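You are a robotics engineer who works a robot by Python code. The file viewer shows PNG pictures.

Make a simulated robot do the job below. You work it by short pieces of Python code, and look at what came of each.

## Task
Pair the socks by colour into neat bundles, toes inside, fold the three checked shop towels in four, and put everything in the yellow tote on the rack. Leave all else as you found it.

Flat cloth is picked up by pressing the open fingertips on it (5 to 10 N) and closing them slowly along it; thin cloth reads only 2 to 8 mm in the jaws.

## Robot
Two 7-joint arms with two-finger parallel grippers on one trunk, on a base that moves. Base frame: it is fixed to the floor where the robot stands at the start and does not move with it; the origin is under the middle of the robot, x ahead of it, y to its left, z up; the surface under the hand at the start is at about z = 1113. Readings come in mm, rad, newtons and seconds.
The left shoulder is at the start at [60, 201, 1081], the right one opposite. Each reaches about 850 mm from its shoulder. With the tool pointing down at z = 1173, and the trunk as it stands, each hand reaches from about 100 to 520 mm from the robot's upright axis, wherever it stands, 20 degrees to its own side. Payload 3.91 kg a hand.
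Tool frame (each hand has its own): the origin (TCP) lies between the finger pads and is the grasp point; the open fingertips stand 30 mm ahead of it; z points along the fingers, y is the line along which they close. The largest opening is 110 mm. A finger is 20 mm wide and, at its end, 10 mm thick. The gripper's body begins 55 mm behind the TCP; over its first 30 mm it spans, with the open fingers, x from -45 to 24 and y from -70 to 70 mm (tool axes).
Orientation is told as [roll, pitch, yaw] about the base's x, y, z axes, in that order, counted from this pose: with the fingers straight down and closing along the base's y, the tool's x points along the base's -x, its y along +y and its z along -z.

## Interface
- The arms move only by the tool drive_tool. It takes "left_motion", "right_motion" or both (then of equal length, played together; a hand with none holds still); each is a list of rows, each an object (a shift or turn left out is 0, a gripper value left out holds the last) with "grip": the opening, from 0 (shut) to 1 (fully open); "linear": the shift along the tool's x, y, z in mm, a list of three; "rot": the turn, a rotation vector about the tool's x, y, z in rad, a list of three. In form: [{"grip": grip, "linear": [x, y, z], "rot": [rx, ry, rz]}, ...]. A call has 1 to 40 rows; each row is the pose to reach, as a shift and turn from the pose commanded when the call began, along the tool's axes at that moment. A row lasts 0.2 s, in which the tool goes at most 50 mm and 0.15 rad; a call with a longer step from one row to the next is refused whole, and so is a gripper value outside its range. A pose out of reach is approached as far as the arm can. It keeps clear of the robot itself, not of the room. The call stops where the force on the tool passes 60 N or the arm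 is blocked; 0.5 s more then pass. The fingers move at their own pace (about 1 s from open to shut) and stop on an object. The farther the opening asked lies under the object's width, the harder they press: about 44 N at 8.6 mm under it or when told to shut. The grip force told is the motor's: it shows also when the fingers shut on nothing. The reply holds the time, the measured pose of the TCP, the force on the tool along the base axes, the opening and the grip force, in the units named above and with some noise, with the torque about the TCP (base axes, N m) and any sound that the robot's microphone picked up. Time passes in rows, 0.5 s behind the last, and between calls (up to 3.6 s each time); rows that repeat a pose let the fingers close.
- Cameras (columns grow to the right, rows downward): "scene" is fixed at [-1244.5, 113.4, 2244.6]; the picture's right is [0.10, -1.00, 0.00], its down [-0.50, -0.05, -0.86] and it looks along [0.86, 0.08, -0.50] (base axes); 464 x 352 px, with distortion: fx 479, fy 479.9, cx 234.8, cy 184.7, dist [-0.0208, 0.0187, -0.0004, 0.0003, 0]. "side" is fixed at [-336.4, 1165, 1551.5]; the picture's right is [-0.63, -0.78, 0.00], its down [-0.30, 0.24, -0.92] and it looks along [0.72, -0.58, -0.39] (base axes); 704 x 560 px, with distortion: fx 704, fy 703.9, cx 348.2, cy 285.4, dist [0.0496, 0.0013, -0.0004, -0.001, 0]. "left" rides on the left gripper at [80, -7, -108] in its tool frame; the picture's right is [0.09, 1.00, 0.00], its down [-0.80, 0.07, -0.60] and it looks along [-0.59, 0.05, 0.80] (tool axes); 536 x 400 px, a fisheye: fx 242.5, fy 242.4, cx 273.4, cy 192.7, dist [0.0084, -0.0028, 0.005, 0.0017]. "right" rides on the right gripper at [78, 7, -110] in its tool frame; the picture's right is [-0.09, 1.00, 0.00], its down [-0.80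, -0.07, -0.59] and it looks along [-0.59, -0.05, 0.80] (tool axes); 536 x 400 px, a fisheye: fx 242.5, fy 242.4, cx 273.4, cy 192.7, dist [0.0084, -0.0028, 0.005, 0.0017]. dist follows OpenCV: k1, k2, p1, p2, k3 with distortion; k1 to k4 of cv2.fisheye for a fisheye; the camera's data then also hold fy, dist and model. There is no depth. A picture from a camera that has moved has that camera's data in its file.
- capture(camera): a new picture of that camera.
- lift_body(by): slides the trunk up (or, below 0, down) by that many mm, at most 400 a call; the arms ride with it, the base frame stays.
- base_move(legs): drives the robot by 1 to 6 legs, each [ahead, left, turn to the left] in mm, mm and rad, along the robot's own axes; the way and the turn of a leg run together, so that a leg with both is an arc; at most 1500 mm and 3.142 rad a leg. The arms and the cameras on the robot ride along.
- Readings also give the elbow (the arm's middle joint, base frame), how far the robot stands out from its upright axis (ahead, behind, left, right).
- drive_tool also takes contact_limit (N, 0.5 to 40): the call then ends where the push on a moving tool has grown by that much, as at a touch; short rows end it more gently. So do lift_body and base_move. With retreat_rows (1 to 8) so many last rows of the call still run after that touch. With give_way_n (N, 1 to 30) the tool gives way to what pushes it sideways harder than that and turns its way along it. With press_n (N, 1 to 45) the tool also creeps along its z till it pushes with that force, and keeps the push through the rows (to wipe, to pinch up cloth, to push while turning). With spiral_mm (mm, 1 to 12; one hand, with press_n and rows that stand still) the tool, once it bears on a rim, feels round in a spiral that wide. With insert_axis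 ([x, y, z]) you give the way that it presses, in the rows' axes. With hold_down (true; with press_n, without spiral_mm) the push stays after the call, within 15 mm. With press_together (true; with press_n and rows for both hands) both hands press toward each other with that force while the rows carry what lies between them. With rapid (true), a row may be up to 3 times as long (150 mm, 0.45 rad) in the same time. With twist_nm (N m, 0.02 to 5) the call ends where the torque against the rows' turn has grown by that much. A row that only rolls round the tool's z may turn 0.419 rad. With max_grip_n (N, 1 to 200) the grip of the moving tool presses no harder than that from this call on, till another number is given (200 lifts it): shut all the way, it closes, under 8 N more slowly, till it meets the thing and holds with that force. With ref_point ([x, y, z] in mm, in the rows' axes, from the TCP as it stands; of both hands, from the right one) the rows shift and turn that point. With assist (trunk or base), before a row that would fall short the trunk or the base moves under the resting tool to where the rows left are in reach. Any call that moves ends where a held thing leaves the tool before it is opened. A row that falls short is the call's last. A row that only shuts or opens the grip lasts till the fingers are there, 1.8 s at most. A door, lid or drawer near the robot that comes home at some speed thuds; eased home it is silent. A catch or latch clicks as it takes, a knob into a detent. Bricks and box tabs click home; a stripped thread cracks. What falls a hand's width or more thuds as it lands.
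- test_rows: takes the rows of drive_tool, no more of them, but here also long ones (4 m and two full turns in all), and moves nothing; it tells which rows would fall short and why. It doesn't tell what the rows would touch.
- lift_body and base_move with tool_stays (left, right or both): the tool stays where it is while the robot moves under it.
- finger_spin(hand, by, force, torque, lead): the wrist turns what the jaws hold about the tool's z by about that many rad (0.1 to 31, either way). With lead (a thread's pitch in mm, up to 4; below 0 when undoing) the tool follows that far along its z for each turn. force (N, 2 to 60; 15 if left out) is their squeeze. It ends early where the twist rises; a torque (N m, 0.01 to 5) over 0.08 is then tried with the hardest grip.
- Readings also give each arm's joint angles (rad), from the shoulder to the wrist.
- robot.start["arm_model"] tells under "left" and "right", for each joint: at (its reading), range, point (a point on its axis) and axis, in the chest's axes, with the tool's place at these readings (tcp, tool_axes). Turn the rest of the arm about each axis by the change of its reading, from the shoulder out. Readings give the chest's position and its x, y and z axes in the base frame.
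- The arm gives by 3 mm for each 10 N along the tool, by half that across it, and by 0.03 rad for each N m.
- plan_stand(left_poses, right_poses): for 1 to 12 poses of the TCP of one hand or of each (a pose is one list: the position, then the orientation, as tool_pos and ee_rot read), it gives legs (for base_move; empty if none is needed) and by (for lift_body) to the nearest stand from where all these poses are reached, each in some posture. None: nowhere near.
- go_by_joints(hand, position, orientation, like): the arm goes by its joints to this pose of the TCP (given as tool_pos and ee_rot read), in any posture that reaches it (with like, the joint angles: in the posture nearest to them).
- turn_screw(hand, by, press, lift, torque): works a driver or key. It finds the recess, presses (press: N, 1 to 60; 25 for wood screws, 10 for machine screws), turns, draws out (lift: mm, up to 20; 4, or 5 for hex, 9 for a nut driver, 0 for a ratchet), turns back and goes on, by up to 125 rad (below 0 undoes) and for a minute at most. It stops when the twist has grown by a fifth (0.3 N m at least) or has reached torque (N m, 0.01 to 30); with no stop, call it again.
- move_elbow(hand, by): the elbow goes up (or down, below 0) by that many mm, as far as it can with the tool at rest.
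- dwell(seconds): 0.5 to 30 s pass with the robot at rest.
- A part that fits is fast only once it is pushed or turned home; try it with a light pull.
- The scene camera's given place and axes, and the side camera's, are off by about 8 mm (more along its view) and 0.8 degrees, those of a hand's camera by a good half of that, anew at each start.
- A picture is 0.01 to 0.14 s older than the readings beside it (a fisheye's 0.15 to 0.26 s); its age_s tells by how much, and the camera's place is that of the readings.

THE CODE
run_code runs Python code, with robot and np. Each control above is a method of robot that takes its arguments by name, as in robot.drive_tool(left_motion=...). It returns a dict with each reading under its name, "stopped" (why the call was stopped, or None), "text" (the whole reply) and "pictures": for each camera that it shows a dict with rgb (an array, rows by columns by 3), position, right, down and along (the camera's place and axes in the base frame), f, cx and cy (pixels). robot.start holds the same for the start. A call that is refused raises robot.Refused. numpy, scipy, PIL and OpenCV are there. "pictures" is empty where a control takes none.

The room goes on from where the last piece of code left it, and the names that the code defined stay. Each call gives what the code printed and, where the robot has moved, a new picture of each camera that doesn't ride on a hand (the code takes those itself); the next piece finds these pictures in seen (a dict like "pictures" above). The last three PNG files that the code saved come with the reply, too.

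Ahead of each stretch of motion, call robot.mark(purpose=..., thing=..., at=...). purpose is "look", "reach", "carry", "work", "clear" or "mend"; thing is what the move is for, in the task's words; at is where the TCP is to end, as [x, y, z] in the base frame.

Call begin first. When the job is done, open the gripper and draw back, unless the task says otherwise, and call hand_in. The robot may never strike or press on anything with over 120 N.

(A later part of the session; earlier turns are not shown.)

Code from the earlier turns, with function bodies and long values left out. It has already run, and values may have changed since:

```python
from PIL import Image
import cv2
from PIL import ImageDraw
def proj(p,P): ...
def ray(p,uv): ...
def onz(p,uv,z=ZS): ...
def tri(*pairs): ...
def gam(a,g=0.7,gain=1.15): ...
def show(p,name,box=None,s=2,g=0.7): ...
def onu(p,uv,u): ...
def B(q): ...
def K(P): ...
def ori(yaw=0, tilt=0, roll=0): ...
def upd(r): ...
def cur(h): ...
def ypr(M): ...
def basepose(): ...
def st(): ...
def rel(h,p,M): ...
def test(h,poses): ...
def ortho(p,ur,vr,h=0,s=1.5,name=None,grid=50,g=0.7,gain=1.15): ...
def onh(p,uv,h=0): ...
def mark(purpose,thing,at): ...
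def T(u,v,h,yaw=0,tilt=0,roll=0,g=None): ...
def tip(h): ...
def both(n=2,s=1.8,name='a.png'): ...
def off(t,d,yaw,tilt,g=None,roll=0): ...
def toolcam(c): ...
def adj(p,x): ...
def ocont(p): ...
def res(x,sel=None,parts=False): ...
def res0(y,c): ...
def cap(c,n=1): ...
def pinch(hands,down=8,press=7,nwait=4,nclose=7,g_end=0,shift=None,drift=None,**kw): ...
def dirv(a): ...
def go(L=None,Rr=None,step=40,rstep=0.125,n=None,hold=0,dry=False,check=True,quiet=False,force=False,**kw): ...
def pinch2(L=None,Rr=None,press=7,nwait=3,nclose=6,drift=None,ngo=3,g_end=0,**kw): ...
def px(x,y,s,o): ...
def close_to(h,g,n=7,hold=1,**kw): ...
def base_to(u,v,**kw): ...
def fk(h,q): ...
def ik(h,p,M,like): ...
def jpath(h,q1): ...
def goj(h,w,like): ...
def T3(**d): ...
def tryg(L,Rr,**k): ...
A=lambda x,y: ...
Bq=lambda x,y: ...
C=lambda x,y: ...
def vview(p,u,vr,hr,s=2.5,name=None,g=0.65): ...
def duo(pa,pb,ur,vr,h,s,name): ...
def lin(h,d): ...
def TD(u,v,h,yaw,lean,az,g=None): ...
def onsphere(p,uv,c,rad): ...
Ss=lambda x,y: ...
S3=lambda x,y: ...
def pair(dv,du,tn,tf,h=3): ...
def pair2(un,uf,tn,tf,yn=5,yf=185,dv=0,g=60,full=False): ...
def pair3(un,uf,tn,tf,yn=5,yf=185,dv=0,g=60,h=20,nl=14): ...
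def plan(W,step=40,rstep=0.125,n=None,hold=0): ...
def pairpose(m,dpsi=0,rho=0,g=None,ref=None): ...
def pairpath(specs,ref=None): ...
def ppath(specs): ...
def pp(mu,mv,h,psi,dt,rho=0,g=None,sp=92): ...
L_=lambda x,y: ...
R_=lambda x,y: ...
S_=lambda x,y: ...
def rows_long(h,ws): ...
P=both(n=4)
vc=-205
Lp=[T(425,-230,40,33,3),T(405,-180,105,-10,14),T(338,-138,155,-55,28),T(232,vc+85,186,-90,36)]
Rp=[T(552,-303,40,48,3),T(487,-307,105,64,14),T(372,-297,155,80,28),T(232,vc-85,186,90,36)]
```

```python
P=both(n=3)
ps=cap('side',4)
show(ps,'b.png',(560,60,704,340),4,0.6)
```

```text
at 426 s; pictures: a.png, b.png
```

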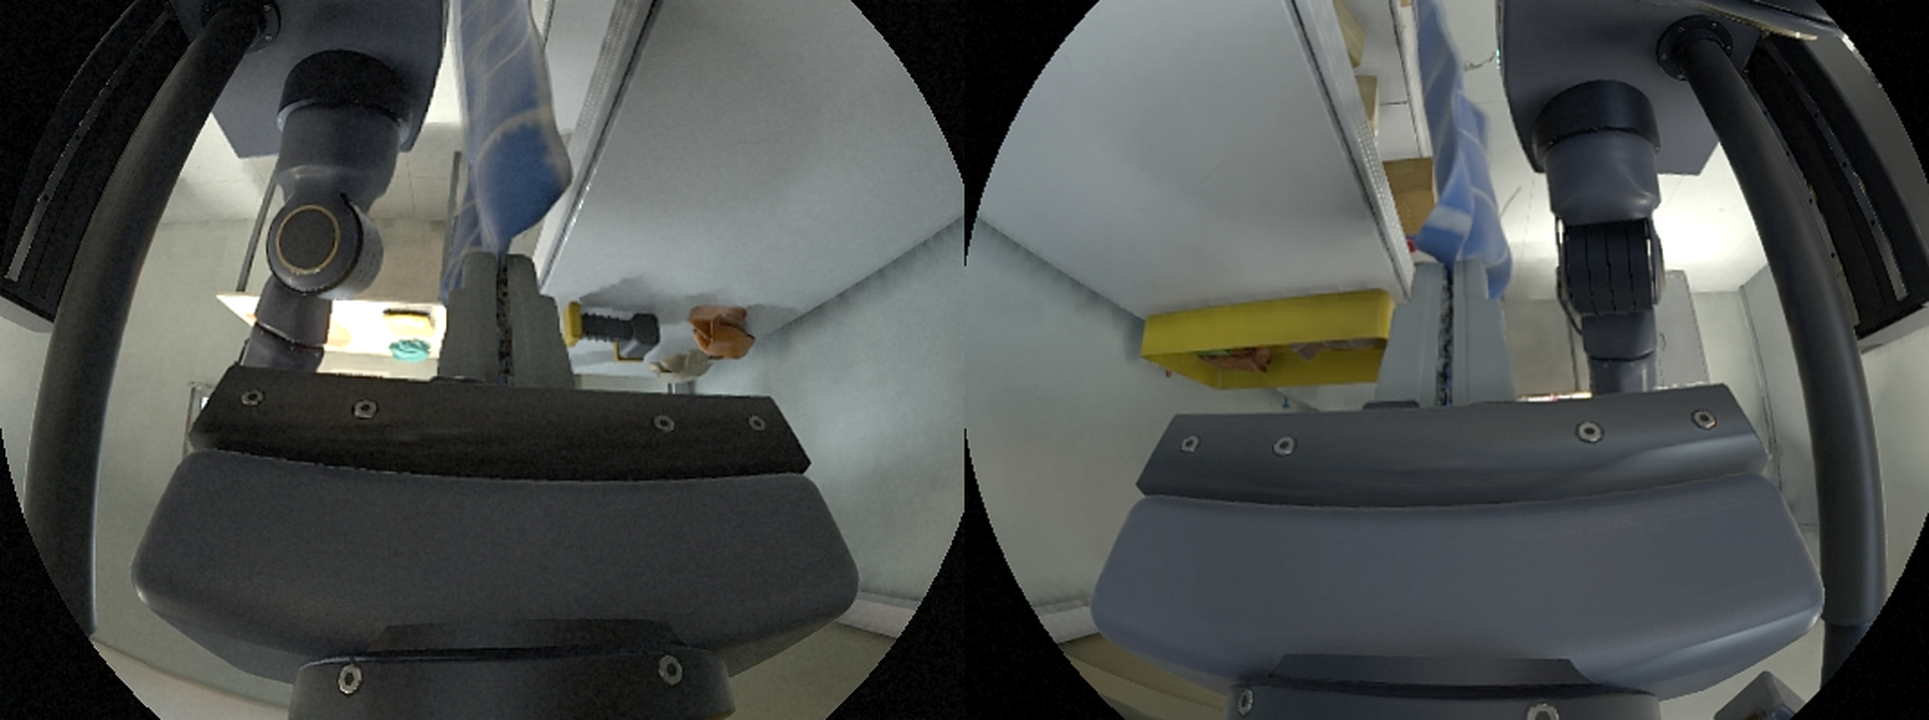

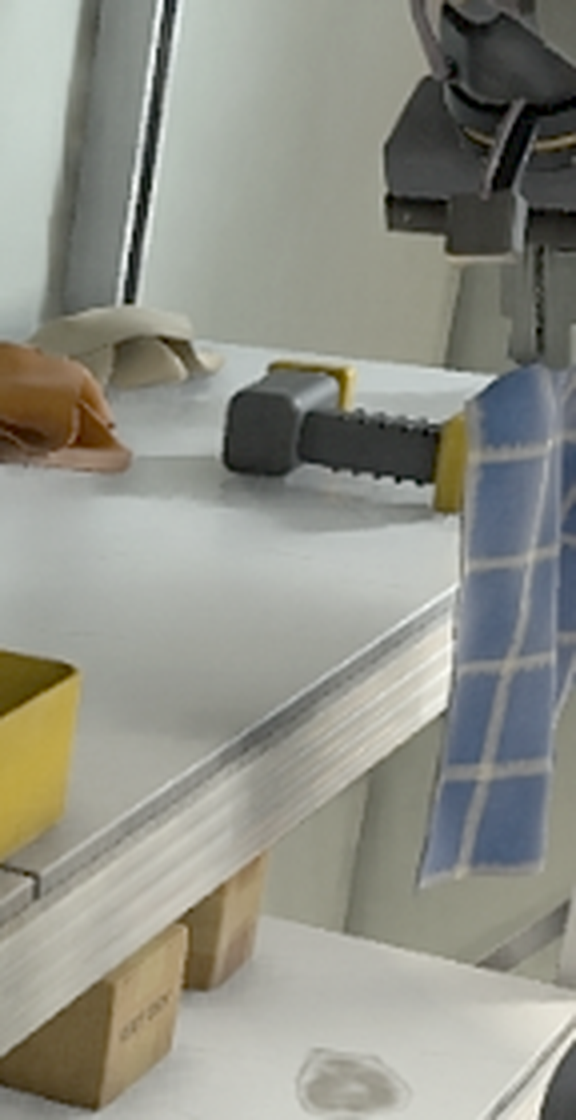

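```python
pc=cap('scene',10)
show(pc,'a.png',(290,170,410,280),10,0.6)
def vplane(p,u,vr,hr,s,name,g=0.6):
    hs=np.arange(hr[1],hr[0],-1/s); ys=np.arange(vr[1],vr[0],-1/s)
    H,Y=np.meshgrid(hs,ys,indexing='ij')
    uv=proj(p,B(np.stack([np.full_like(H,u),Y,H],-1))).astype(np.float32)
    im=Image.fromarray(gam(cv2.remap(p['rgb'],uv[...,0],uv[...,1],cv2.INTER_CUBIC),g,1.15)); d=ImageDraw.Draw(im,'RGBA')
    for x in range(int(np.ceil(hr[0]/50))*50,int(hr[1])+1,50):
        v=(hr[1]-x)*s; d.line([0,v,im.width,v],fill=(255,255,255,45)); d.text((2,v-11),str(x),fill=(255,255,0,255))
    for y in range(int(np.ceil(vr[0]/50))*50,int(vr[1])+1,50):
        uu=(vr[1]-y)*s; d.line([uu,0,uu,im.height],fill=(255,255,255,45)); d.text((uu+2,2),str(y),fill=(0,255,255,255))
    for h in('left','right'):
        t=tip(h); x=(vr[1]-t[1])*s; y=(hr[1]-t[2])*s; d.ellipse([x-3,y-3,x+3,y+3],outline=(255,0,0,255))
    im.save(name)
vplane(pc,232,(-380,-30),(-100,260),3,'b.png')
print(tip('left'),tip('right'))
```

```text
[ 230.07696652 -118.38935642  182.49468082] [ 230.90197068 -289.91869357  184.10685608]
at 426 s; pictures: a.png, b.png
```

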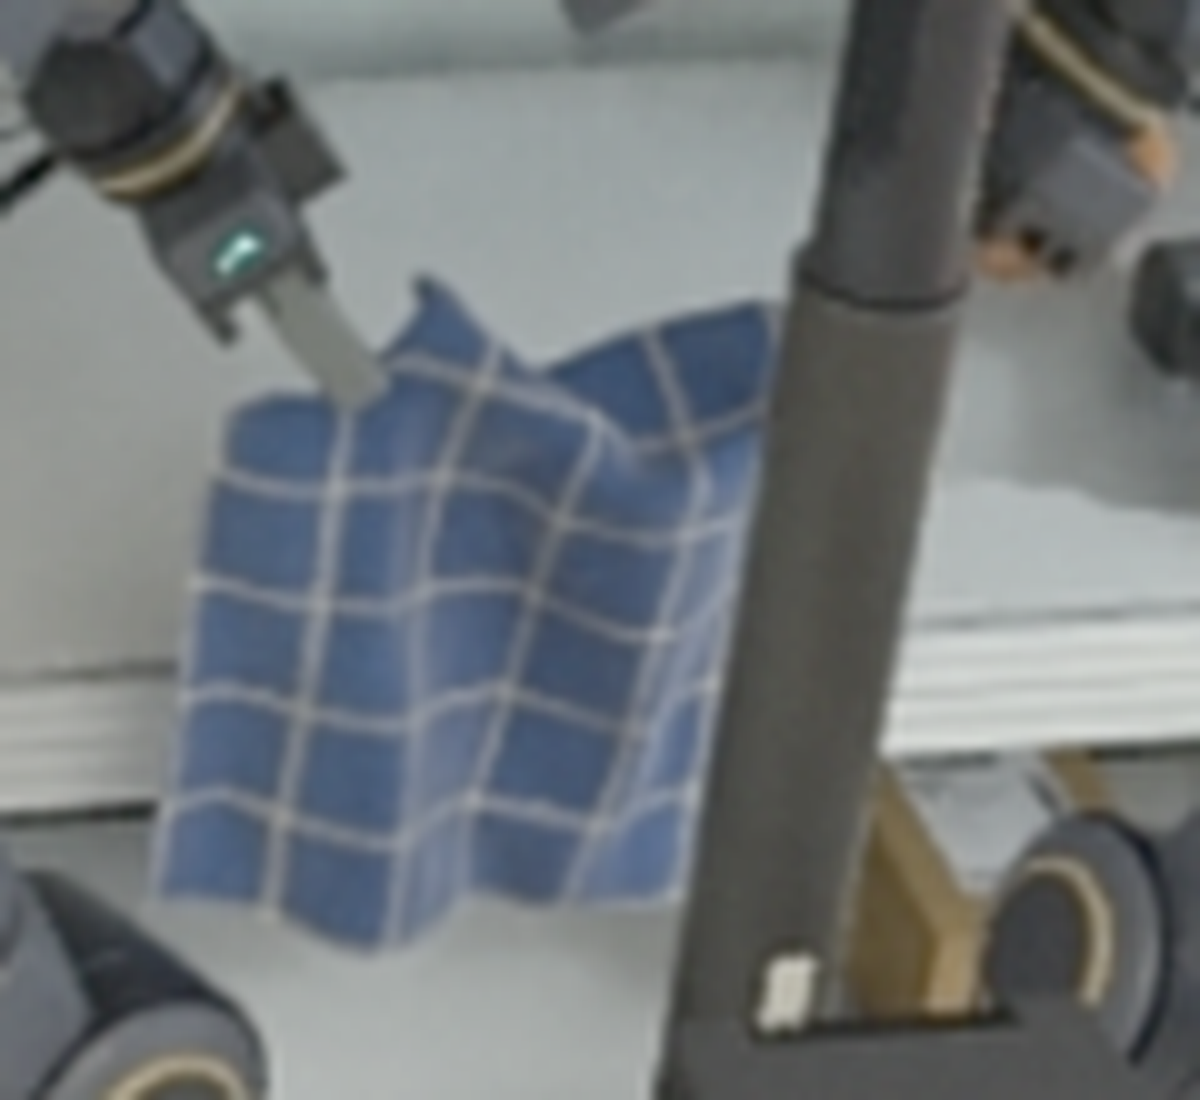

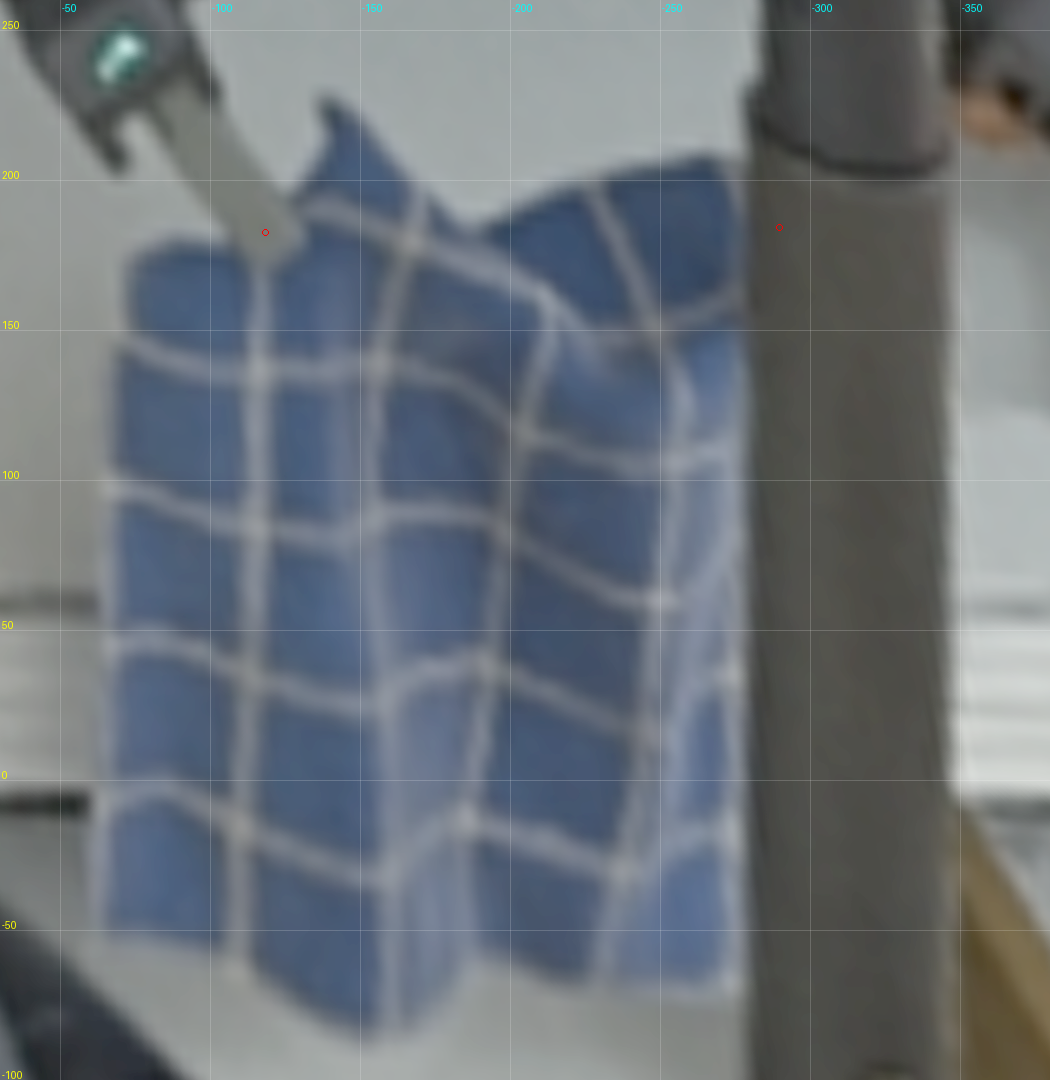

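```python
def pair(u,h,sp=194,tl=38,ro=0,v=None,du=0,g=None,dh=0):
    v=vc if v is None else v
    return T(u+du/2,v+sp/2,h+dh/2,-90,tl,ro,g),T(u-du/2,v-sp/2,h-dh/2,90,tl,-ro,g)
def pairs(specs):
    P=[pair(**s) if isinstance(s,dict) else pair(*s) for s in specs]; return [a for a,b in P],[b for a,b in P]
vc=-200
mark('work','blue checked towel',(545,vc,130))
r=go(*pairs([(236,150,188,40),(256,112,194,42)]),step=16,hold=1)
pc=cap('scene',10)
vplane(pc,256,(-380,-30),(-170,190),3,'b.png')
P=both()
```

```text
left tcp [257.3 -84.2 133.3] ytr [-89.9  41.8   0.1] gap 2.1 gf 42.1 F [ 0.   0.  -0.5] elbow [  4. 236. 279.] q [-1.17 -0.39 -0.64  2.08  0.1   1.18 -1.05]
right tcp [ 257.  -317.5  134.5] ytr [90.1 41.8 -0.1] gap 2.1 gf 30.0 F [-0.7 -0.5  1.2] elbow [ -51. -496.  326.] q [-0.01 -0.32  0.08  2.05  0.41  1.39 -1.56]
base [-1.61500e+00 -1.85756e+02  6.00000e-03] t 428.5 trunk [-583.0, 7.0] stopped None
at 430 s; pictures: scene, side, b.png, a.png
```

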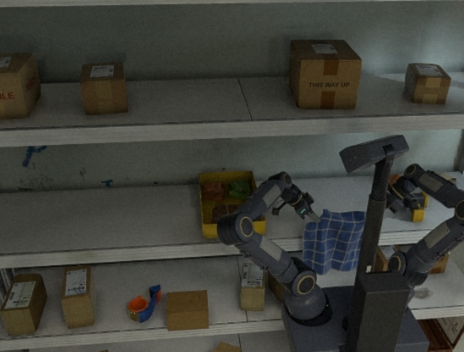

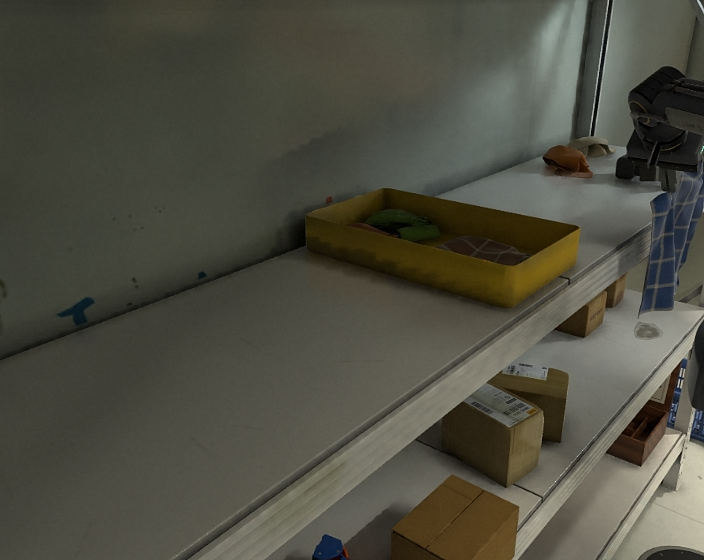

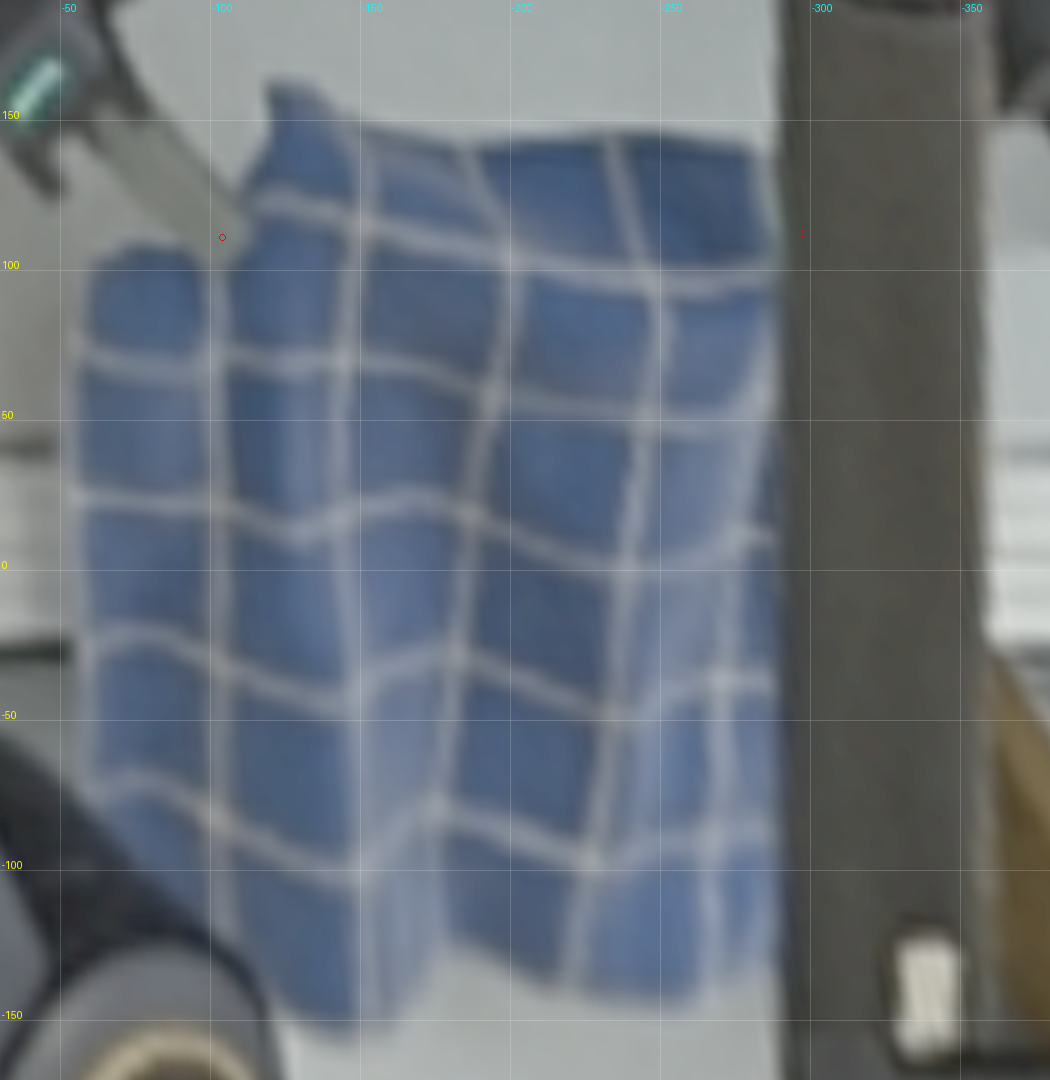

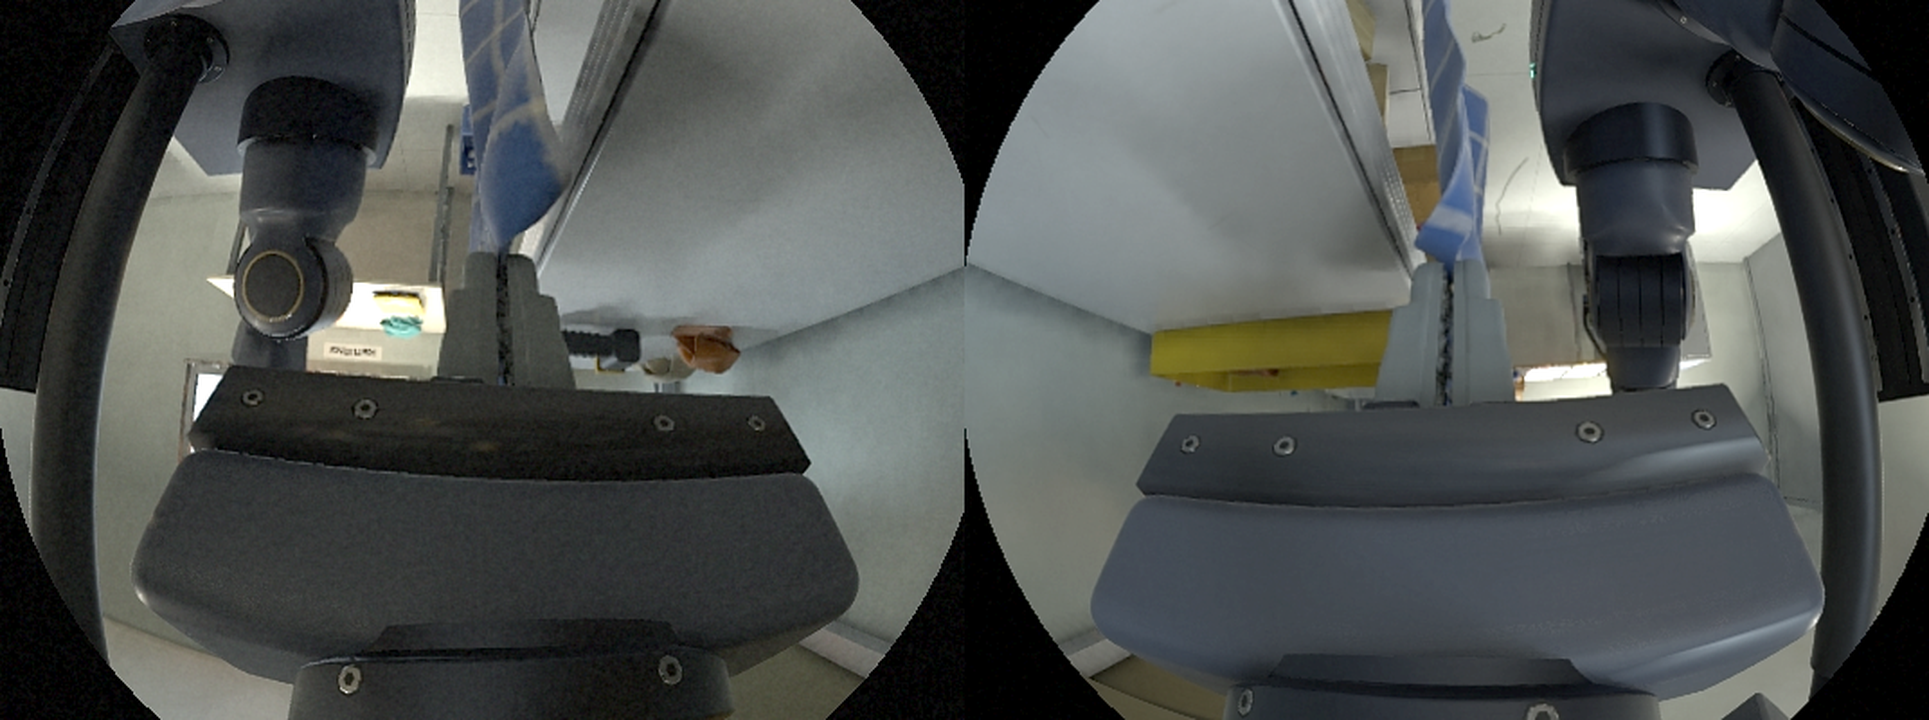

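```python
vc=-203
sp=[(285,92,199,42),(345,78,201,42),(460,88,201,42),(548,106,201,40)]
print(tryg(*pairs(sp),step=26))
r=go(*pairs(sp),step=26,hold=1)
P=both(n=3)
duo(P['left'],P['right'],(300,620),(-400,0),1,2.2,'b.png')
```

```text
OK
left tcp [549.1 -83.5 129.2] ytr [-89.6  40.1  -0.3] gap 2.1 gf 43.2 F [ 0.   0.1 -0.5] elbow [240. -10. 306.] q [-0.59  0.72 -0.93  1.08  0.9   1.65 -1.75]
right tcp [ 549.1 -323.2  128.6] ytr [90.2 40.2 -0.1] gap 2.1 gf 30.4 F [-0.9 -0.2  1.5] elbow [ 234. -477.  297.] q [-0.03  0.56  0.02  1.07  0.34  1.5  -1.54]
base [-1.61500e+00 -1.85756e+02  6.00000e-03] t 434.1 trunk [-583.0, 7.0] stopped None
at 434 s; pictures: scene, side, a.png, b.png
```

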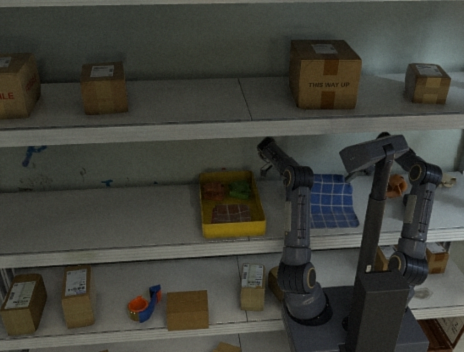

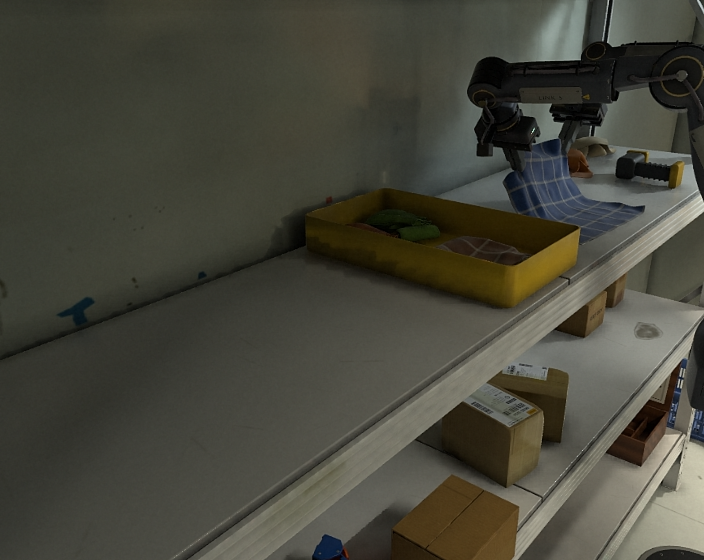

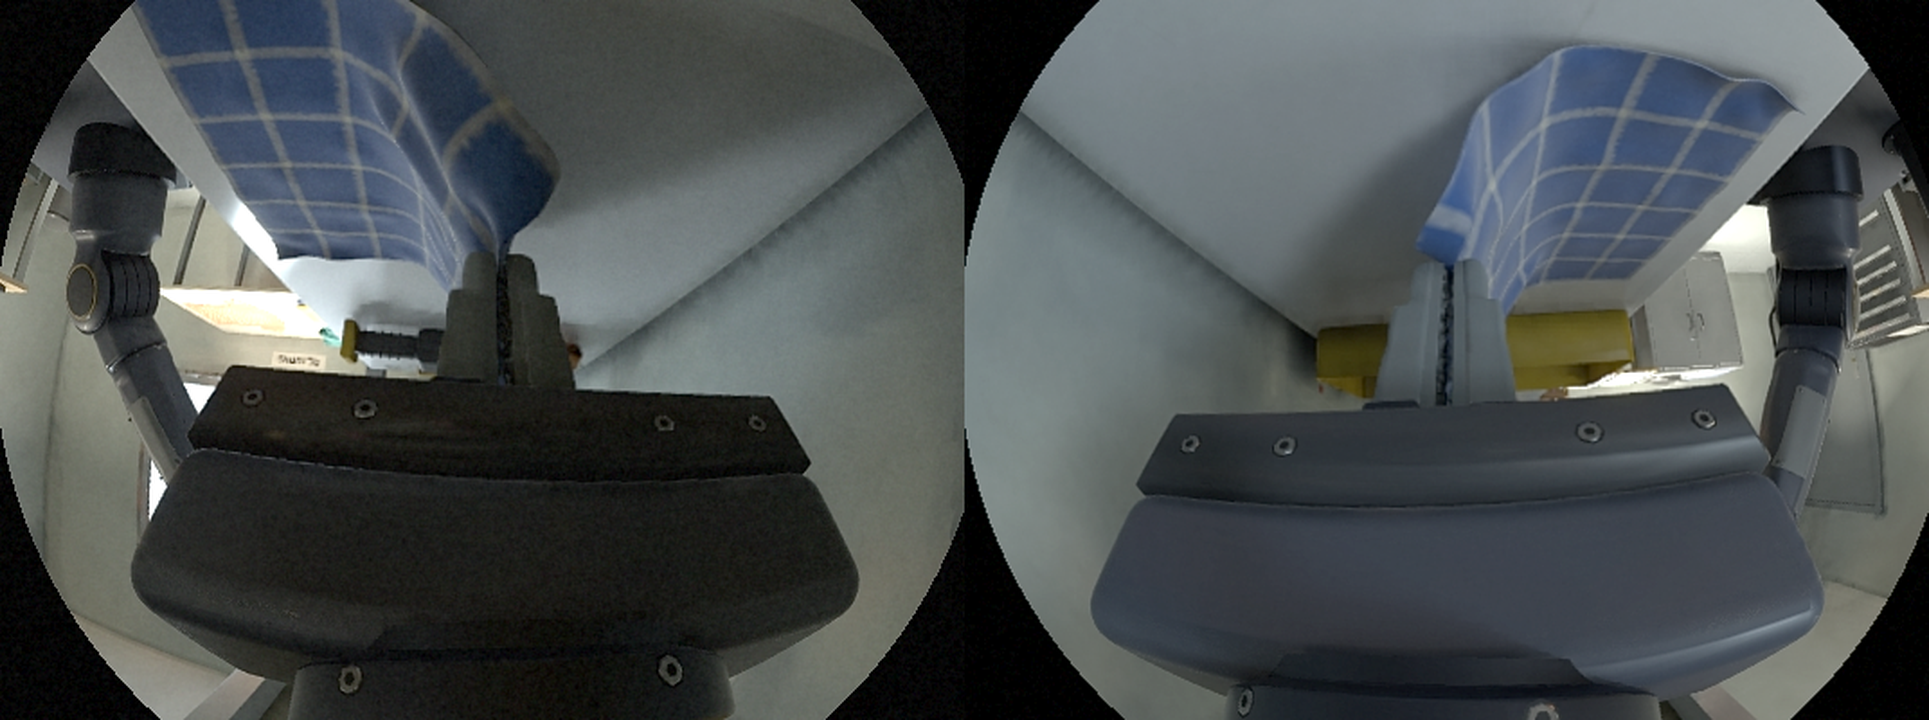

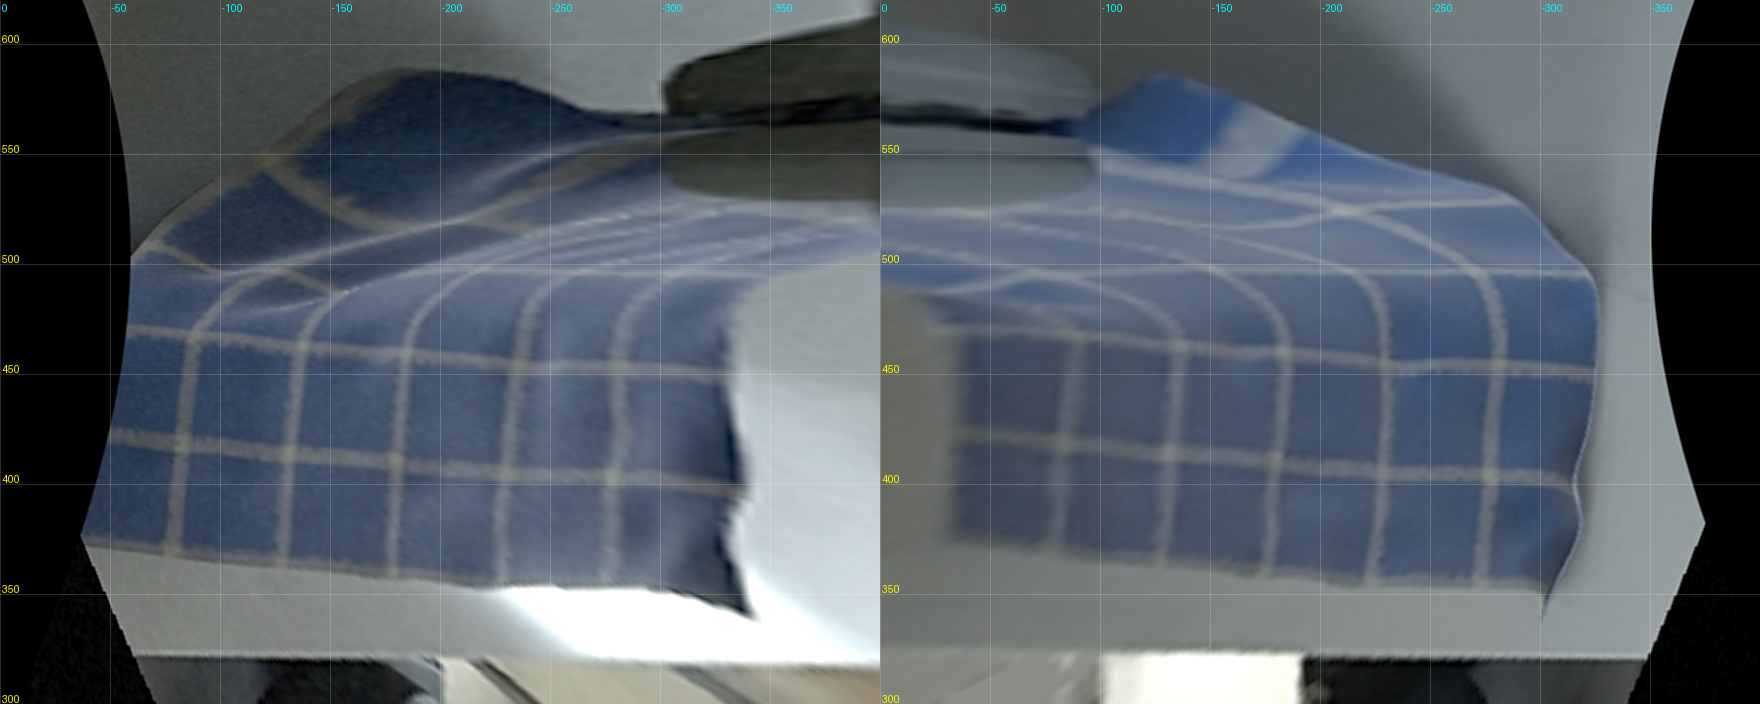

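```python
print('tote corner',onh(P['right'],px(1628-965,313,1.8,(0,0)),69), onh(P['right'],px(1634-965,365,1.8,(0,0)),0))
D=lambda u,h,v,du,tl,ro,sp=200,g=None:dict(u=u,h=h,v=v,du=du,tl=tl,ro=ro,sp=sp,g=g)
sp=[D(520,102,-198,6,39,4),D(482,90,-192,13,36,12),D(447,68,-187,18,33,21),D(424,46,-184,20,31,28)]
Lp,Rp=pairs(sp)
print(tryg(Lp,Rp,step=18))
for w in (Lp[-1],Rp[-1]): print(np.round(w[1][:,2],2), np.round(w[0]+w[1]@np.array([80,0,-108])))
mark('work','blue checked towel',(408,-184,50))
r=go(Lp,Rp,step=18)
P=both(n=3)
duo(P['left'],P['right'],(300,620),(-400,0),1,2.2,'b.png')
```

```text
tote corner [[ 419.56452113 -130.97062263   69.        ]] [[171.11340036 533.06871427   0.        ]]
OK
[ 0.47 -0.45 -0.76] [369.  47. 109.]
[ 0.47  0.45 -0.76] [ 349. -415.  109.]
left tcp [418.9 -69.9  67.8] ytr [-90.4  31.   28.3] gap 2.1 gf 42.4 F [0.2 0.1 0.1] elbow [ 46.  88. 356.] q [-1.74  0.14 -1.6   2.07  0.42  0.59 -1.66]
right tcp [ 399.  -297.1   68.5] ytr [ 89.8  30.9 -27.6] gap 2.1 gf 30.4 F [-1.  -0.2  1.1] elbow [  37. -504.  341.] q [-0.19 -0.06  0.06  2.12  0.09  0.56 -1.34]
base [-1.61500e+00 -1.85756e+02  6.00000e-03] t 436.9 trunk [-583.0, 7.0] stopped None
at 437 s; pictures: scene, side, a.png, b.png
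```

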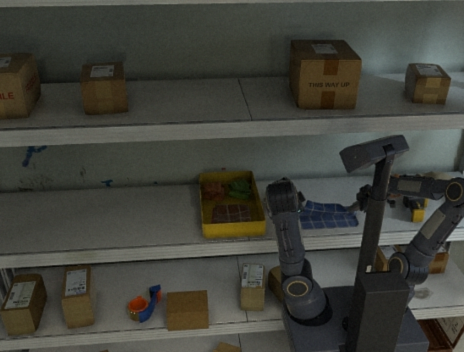

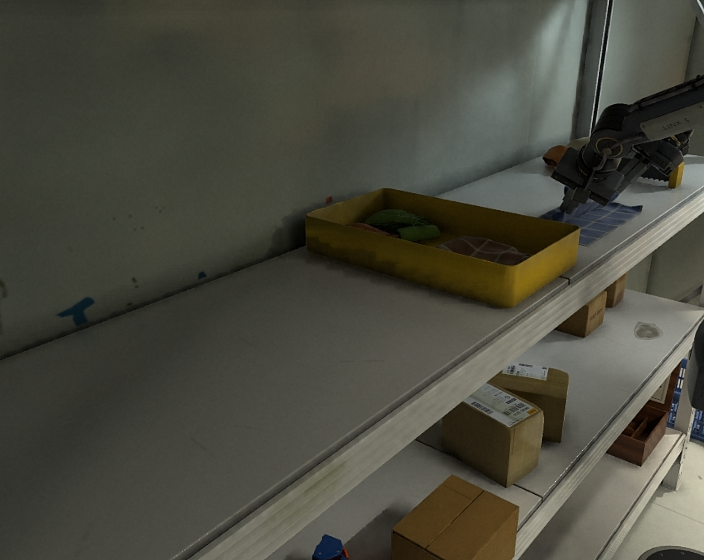

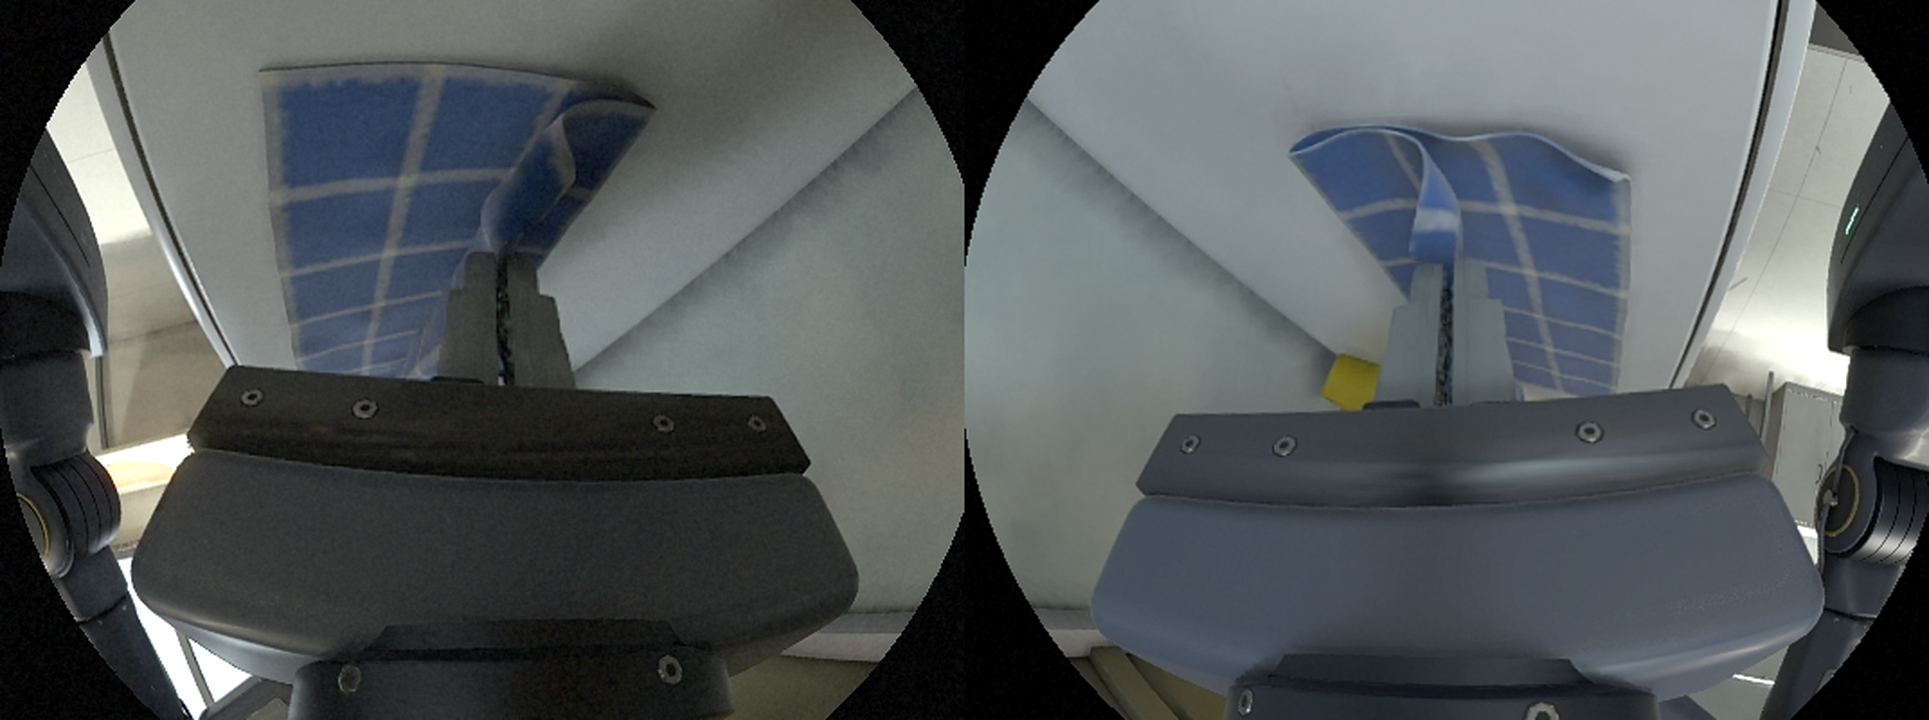

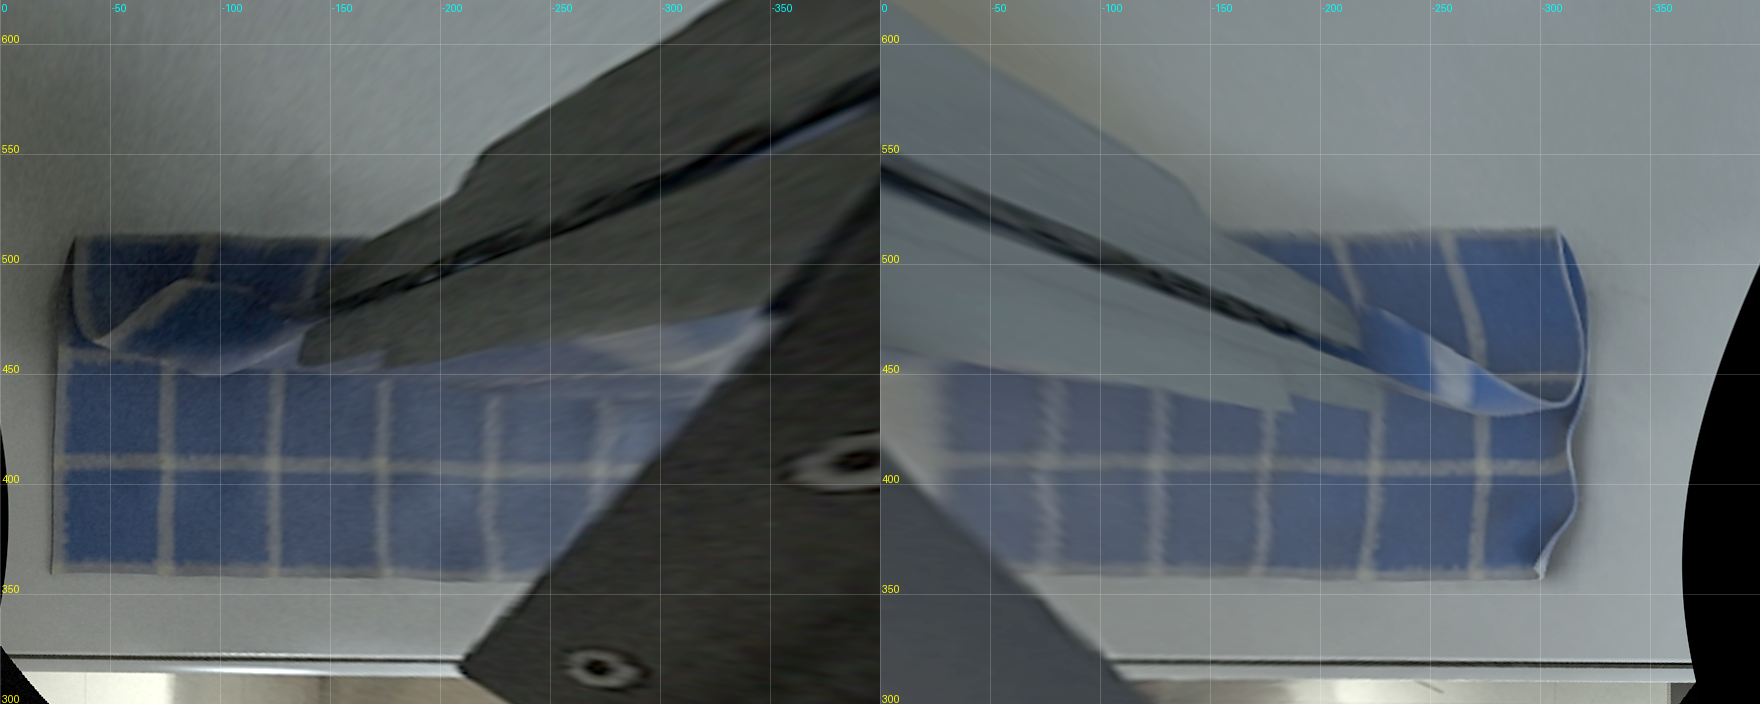

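```python
sp=[D(415,33,-180,12,27,30),D(409,22,-177,7,24,30)]
Lp,Rp=pairs(sp)
print(tryg(Lp,Rp,step=10))
for w in (Lp[-1],Rp[-1]): print(np.round(w[1][:,2],2), np.round(w[0]+w[1]@np.array([80,0,-108])))
r=go(Lp,Rp,step=10)
P=both(n=3)
duo(P['left'],P['right'],(300,620),(-400,0),1,2.2,'b.png')
show(cap('scene',8),'c.png',(280,170,400,250),10,0.6)
```

```text
OK
[ 0.5  -0.35 -0.79] [344.  45.  99.]
[ 0.5   0.35 -0.79] [ 336. -399.   99.]
left tcp [397.7 -66.4  46.2] ytr [-90.   23.8  30. ] gap 2.1 gf 42.6 F [ 0.2 -0.2 -0.3] elbow [ 26.  56. 360.] q [-1.92  0.25 -1.78  2.18  0.42  0.51 -1.67]
right tcp [ 389.9 -287.8   45.9] ytr [ 89.9  24.1 -30.1] gap 2.1 gf 31.1 F [-1.  -0.2  1.3] elbow [  43. -503.  342.] q [-0.19 -0.04  0.16  2.2  -0.26  0.47 -1.  ]
base [-1.61500e+00 -1.85756e+02  6.00000e-03] t 439.0 trunk [-583.0, 7.0] stopped None
at 439 s; pictures: scene, side, a.png, b.png, c.png
```

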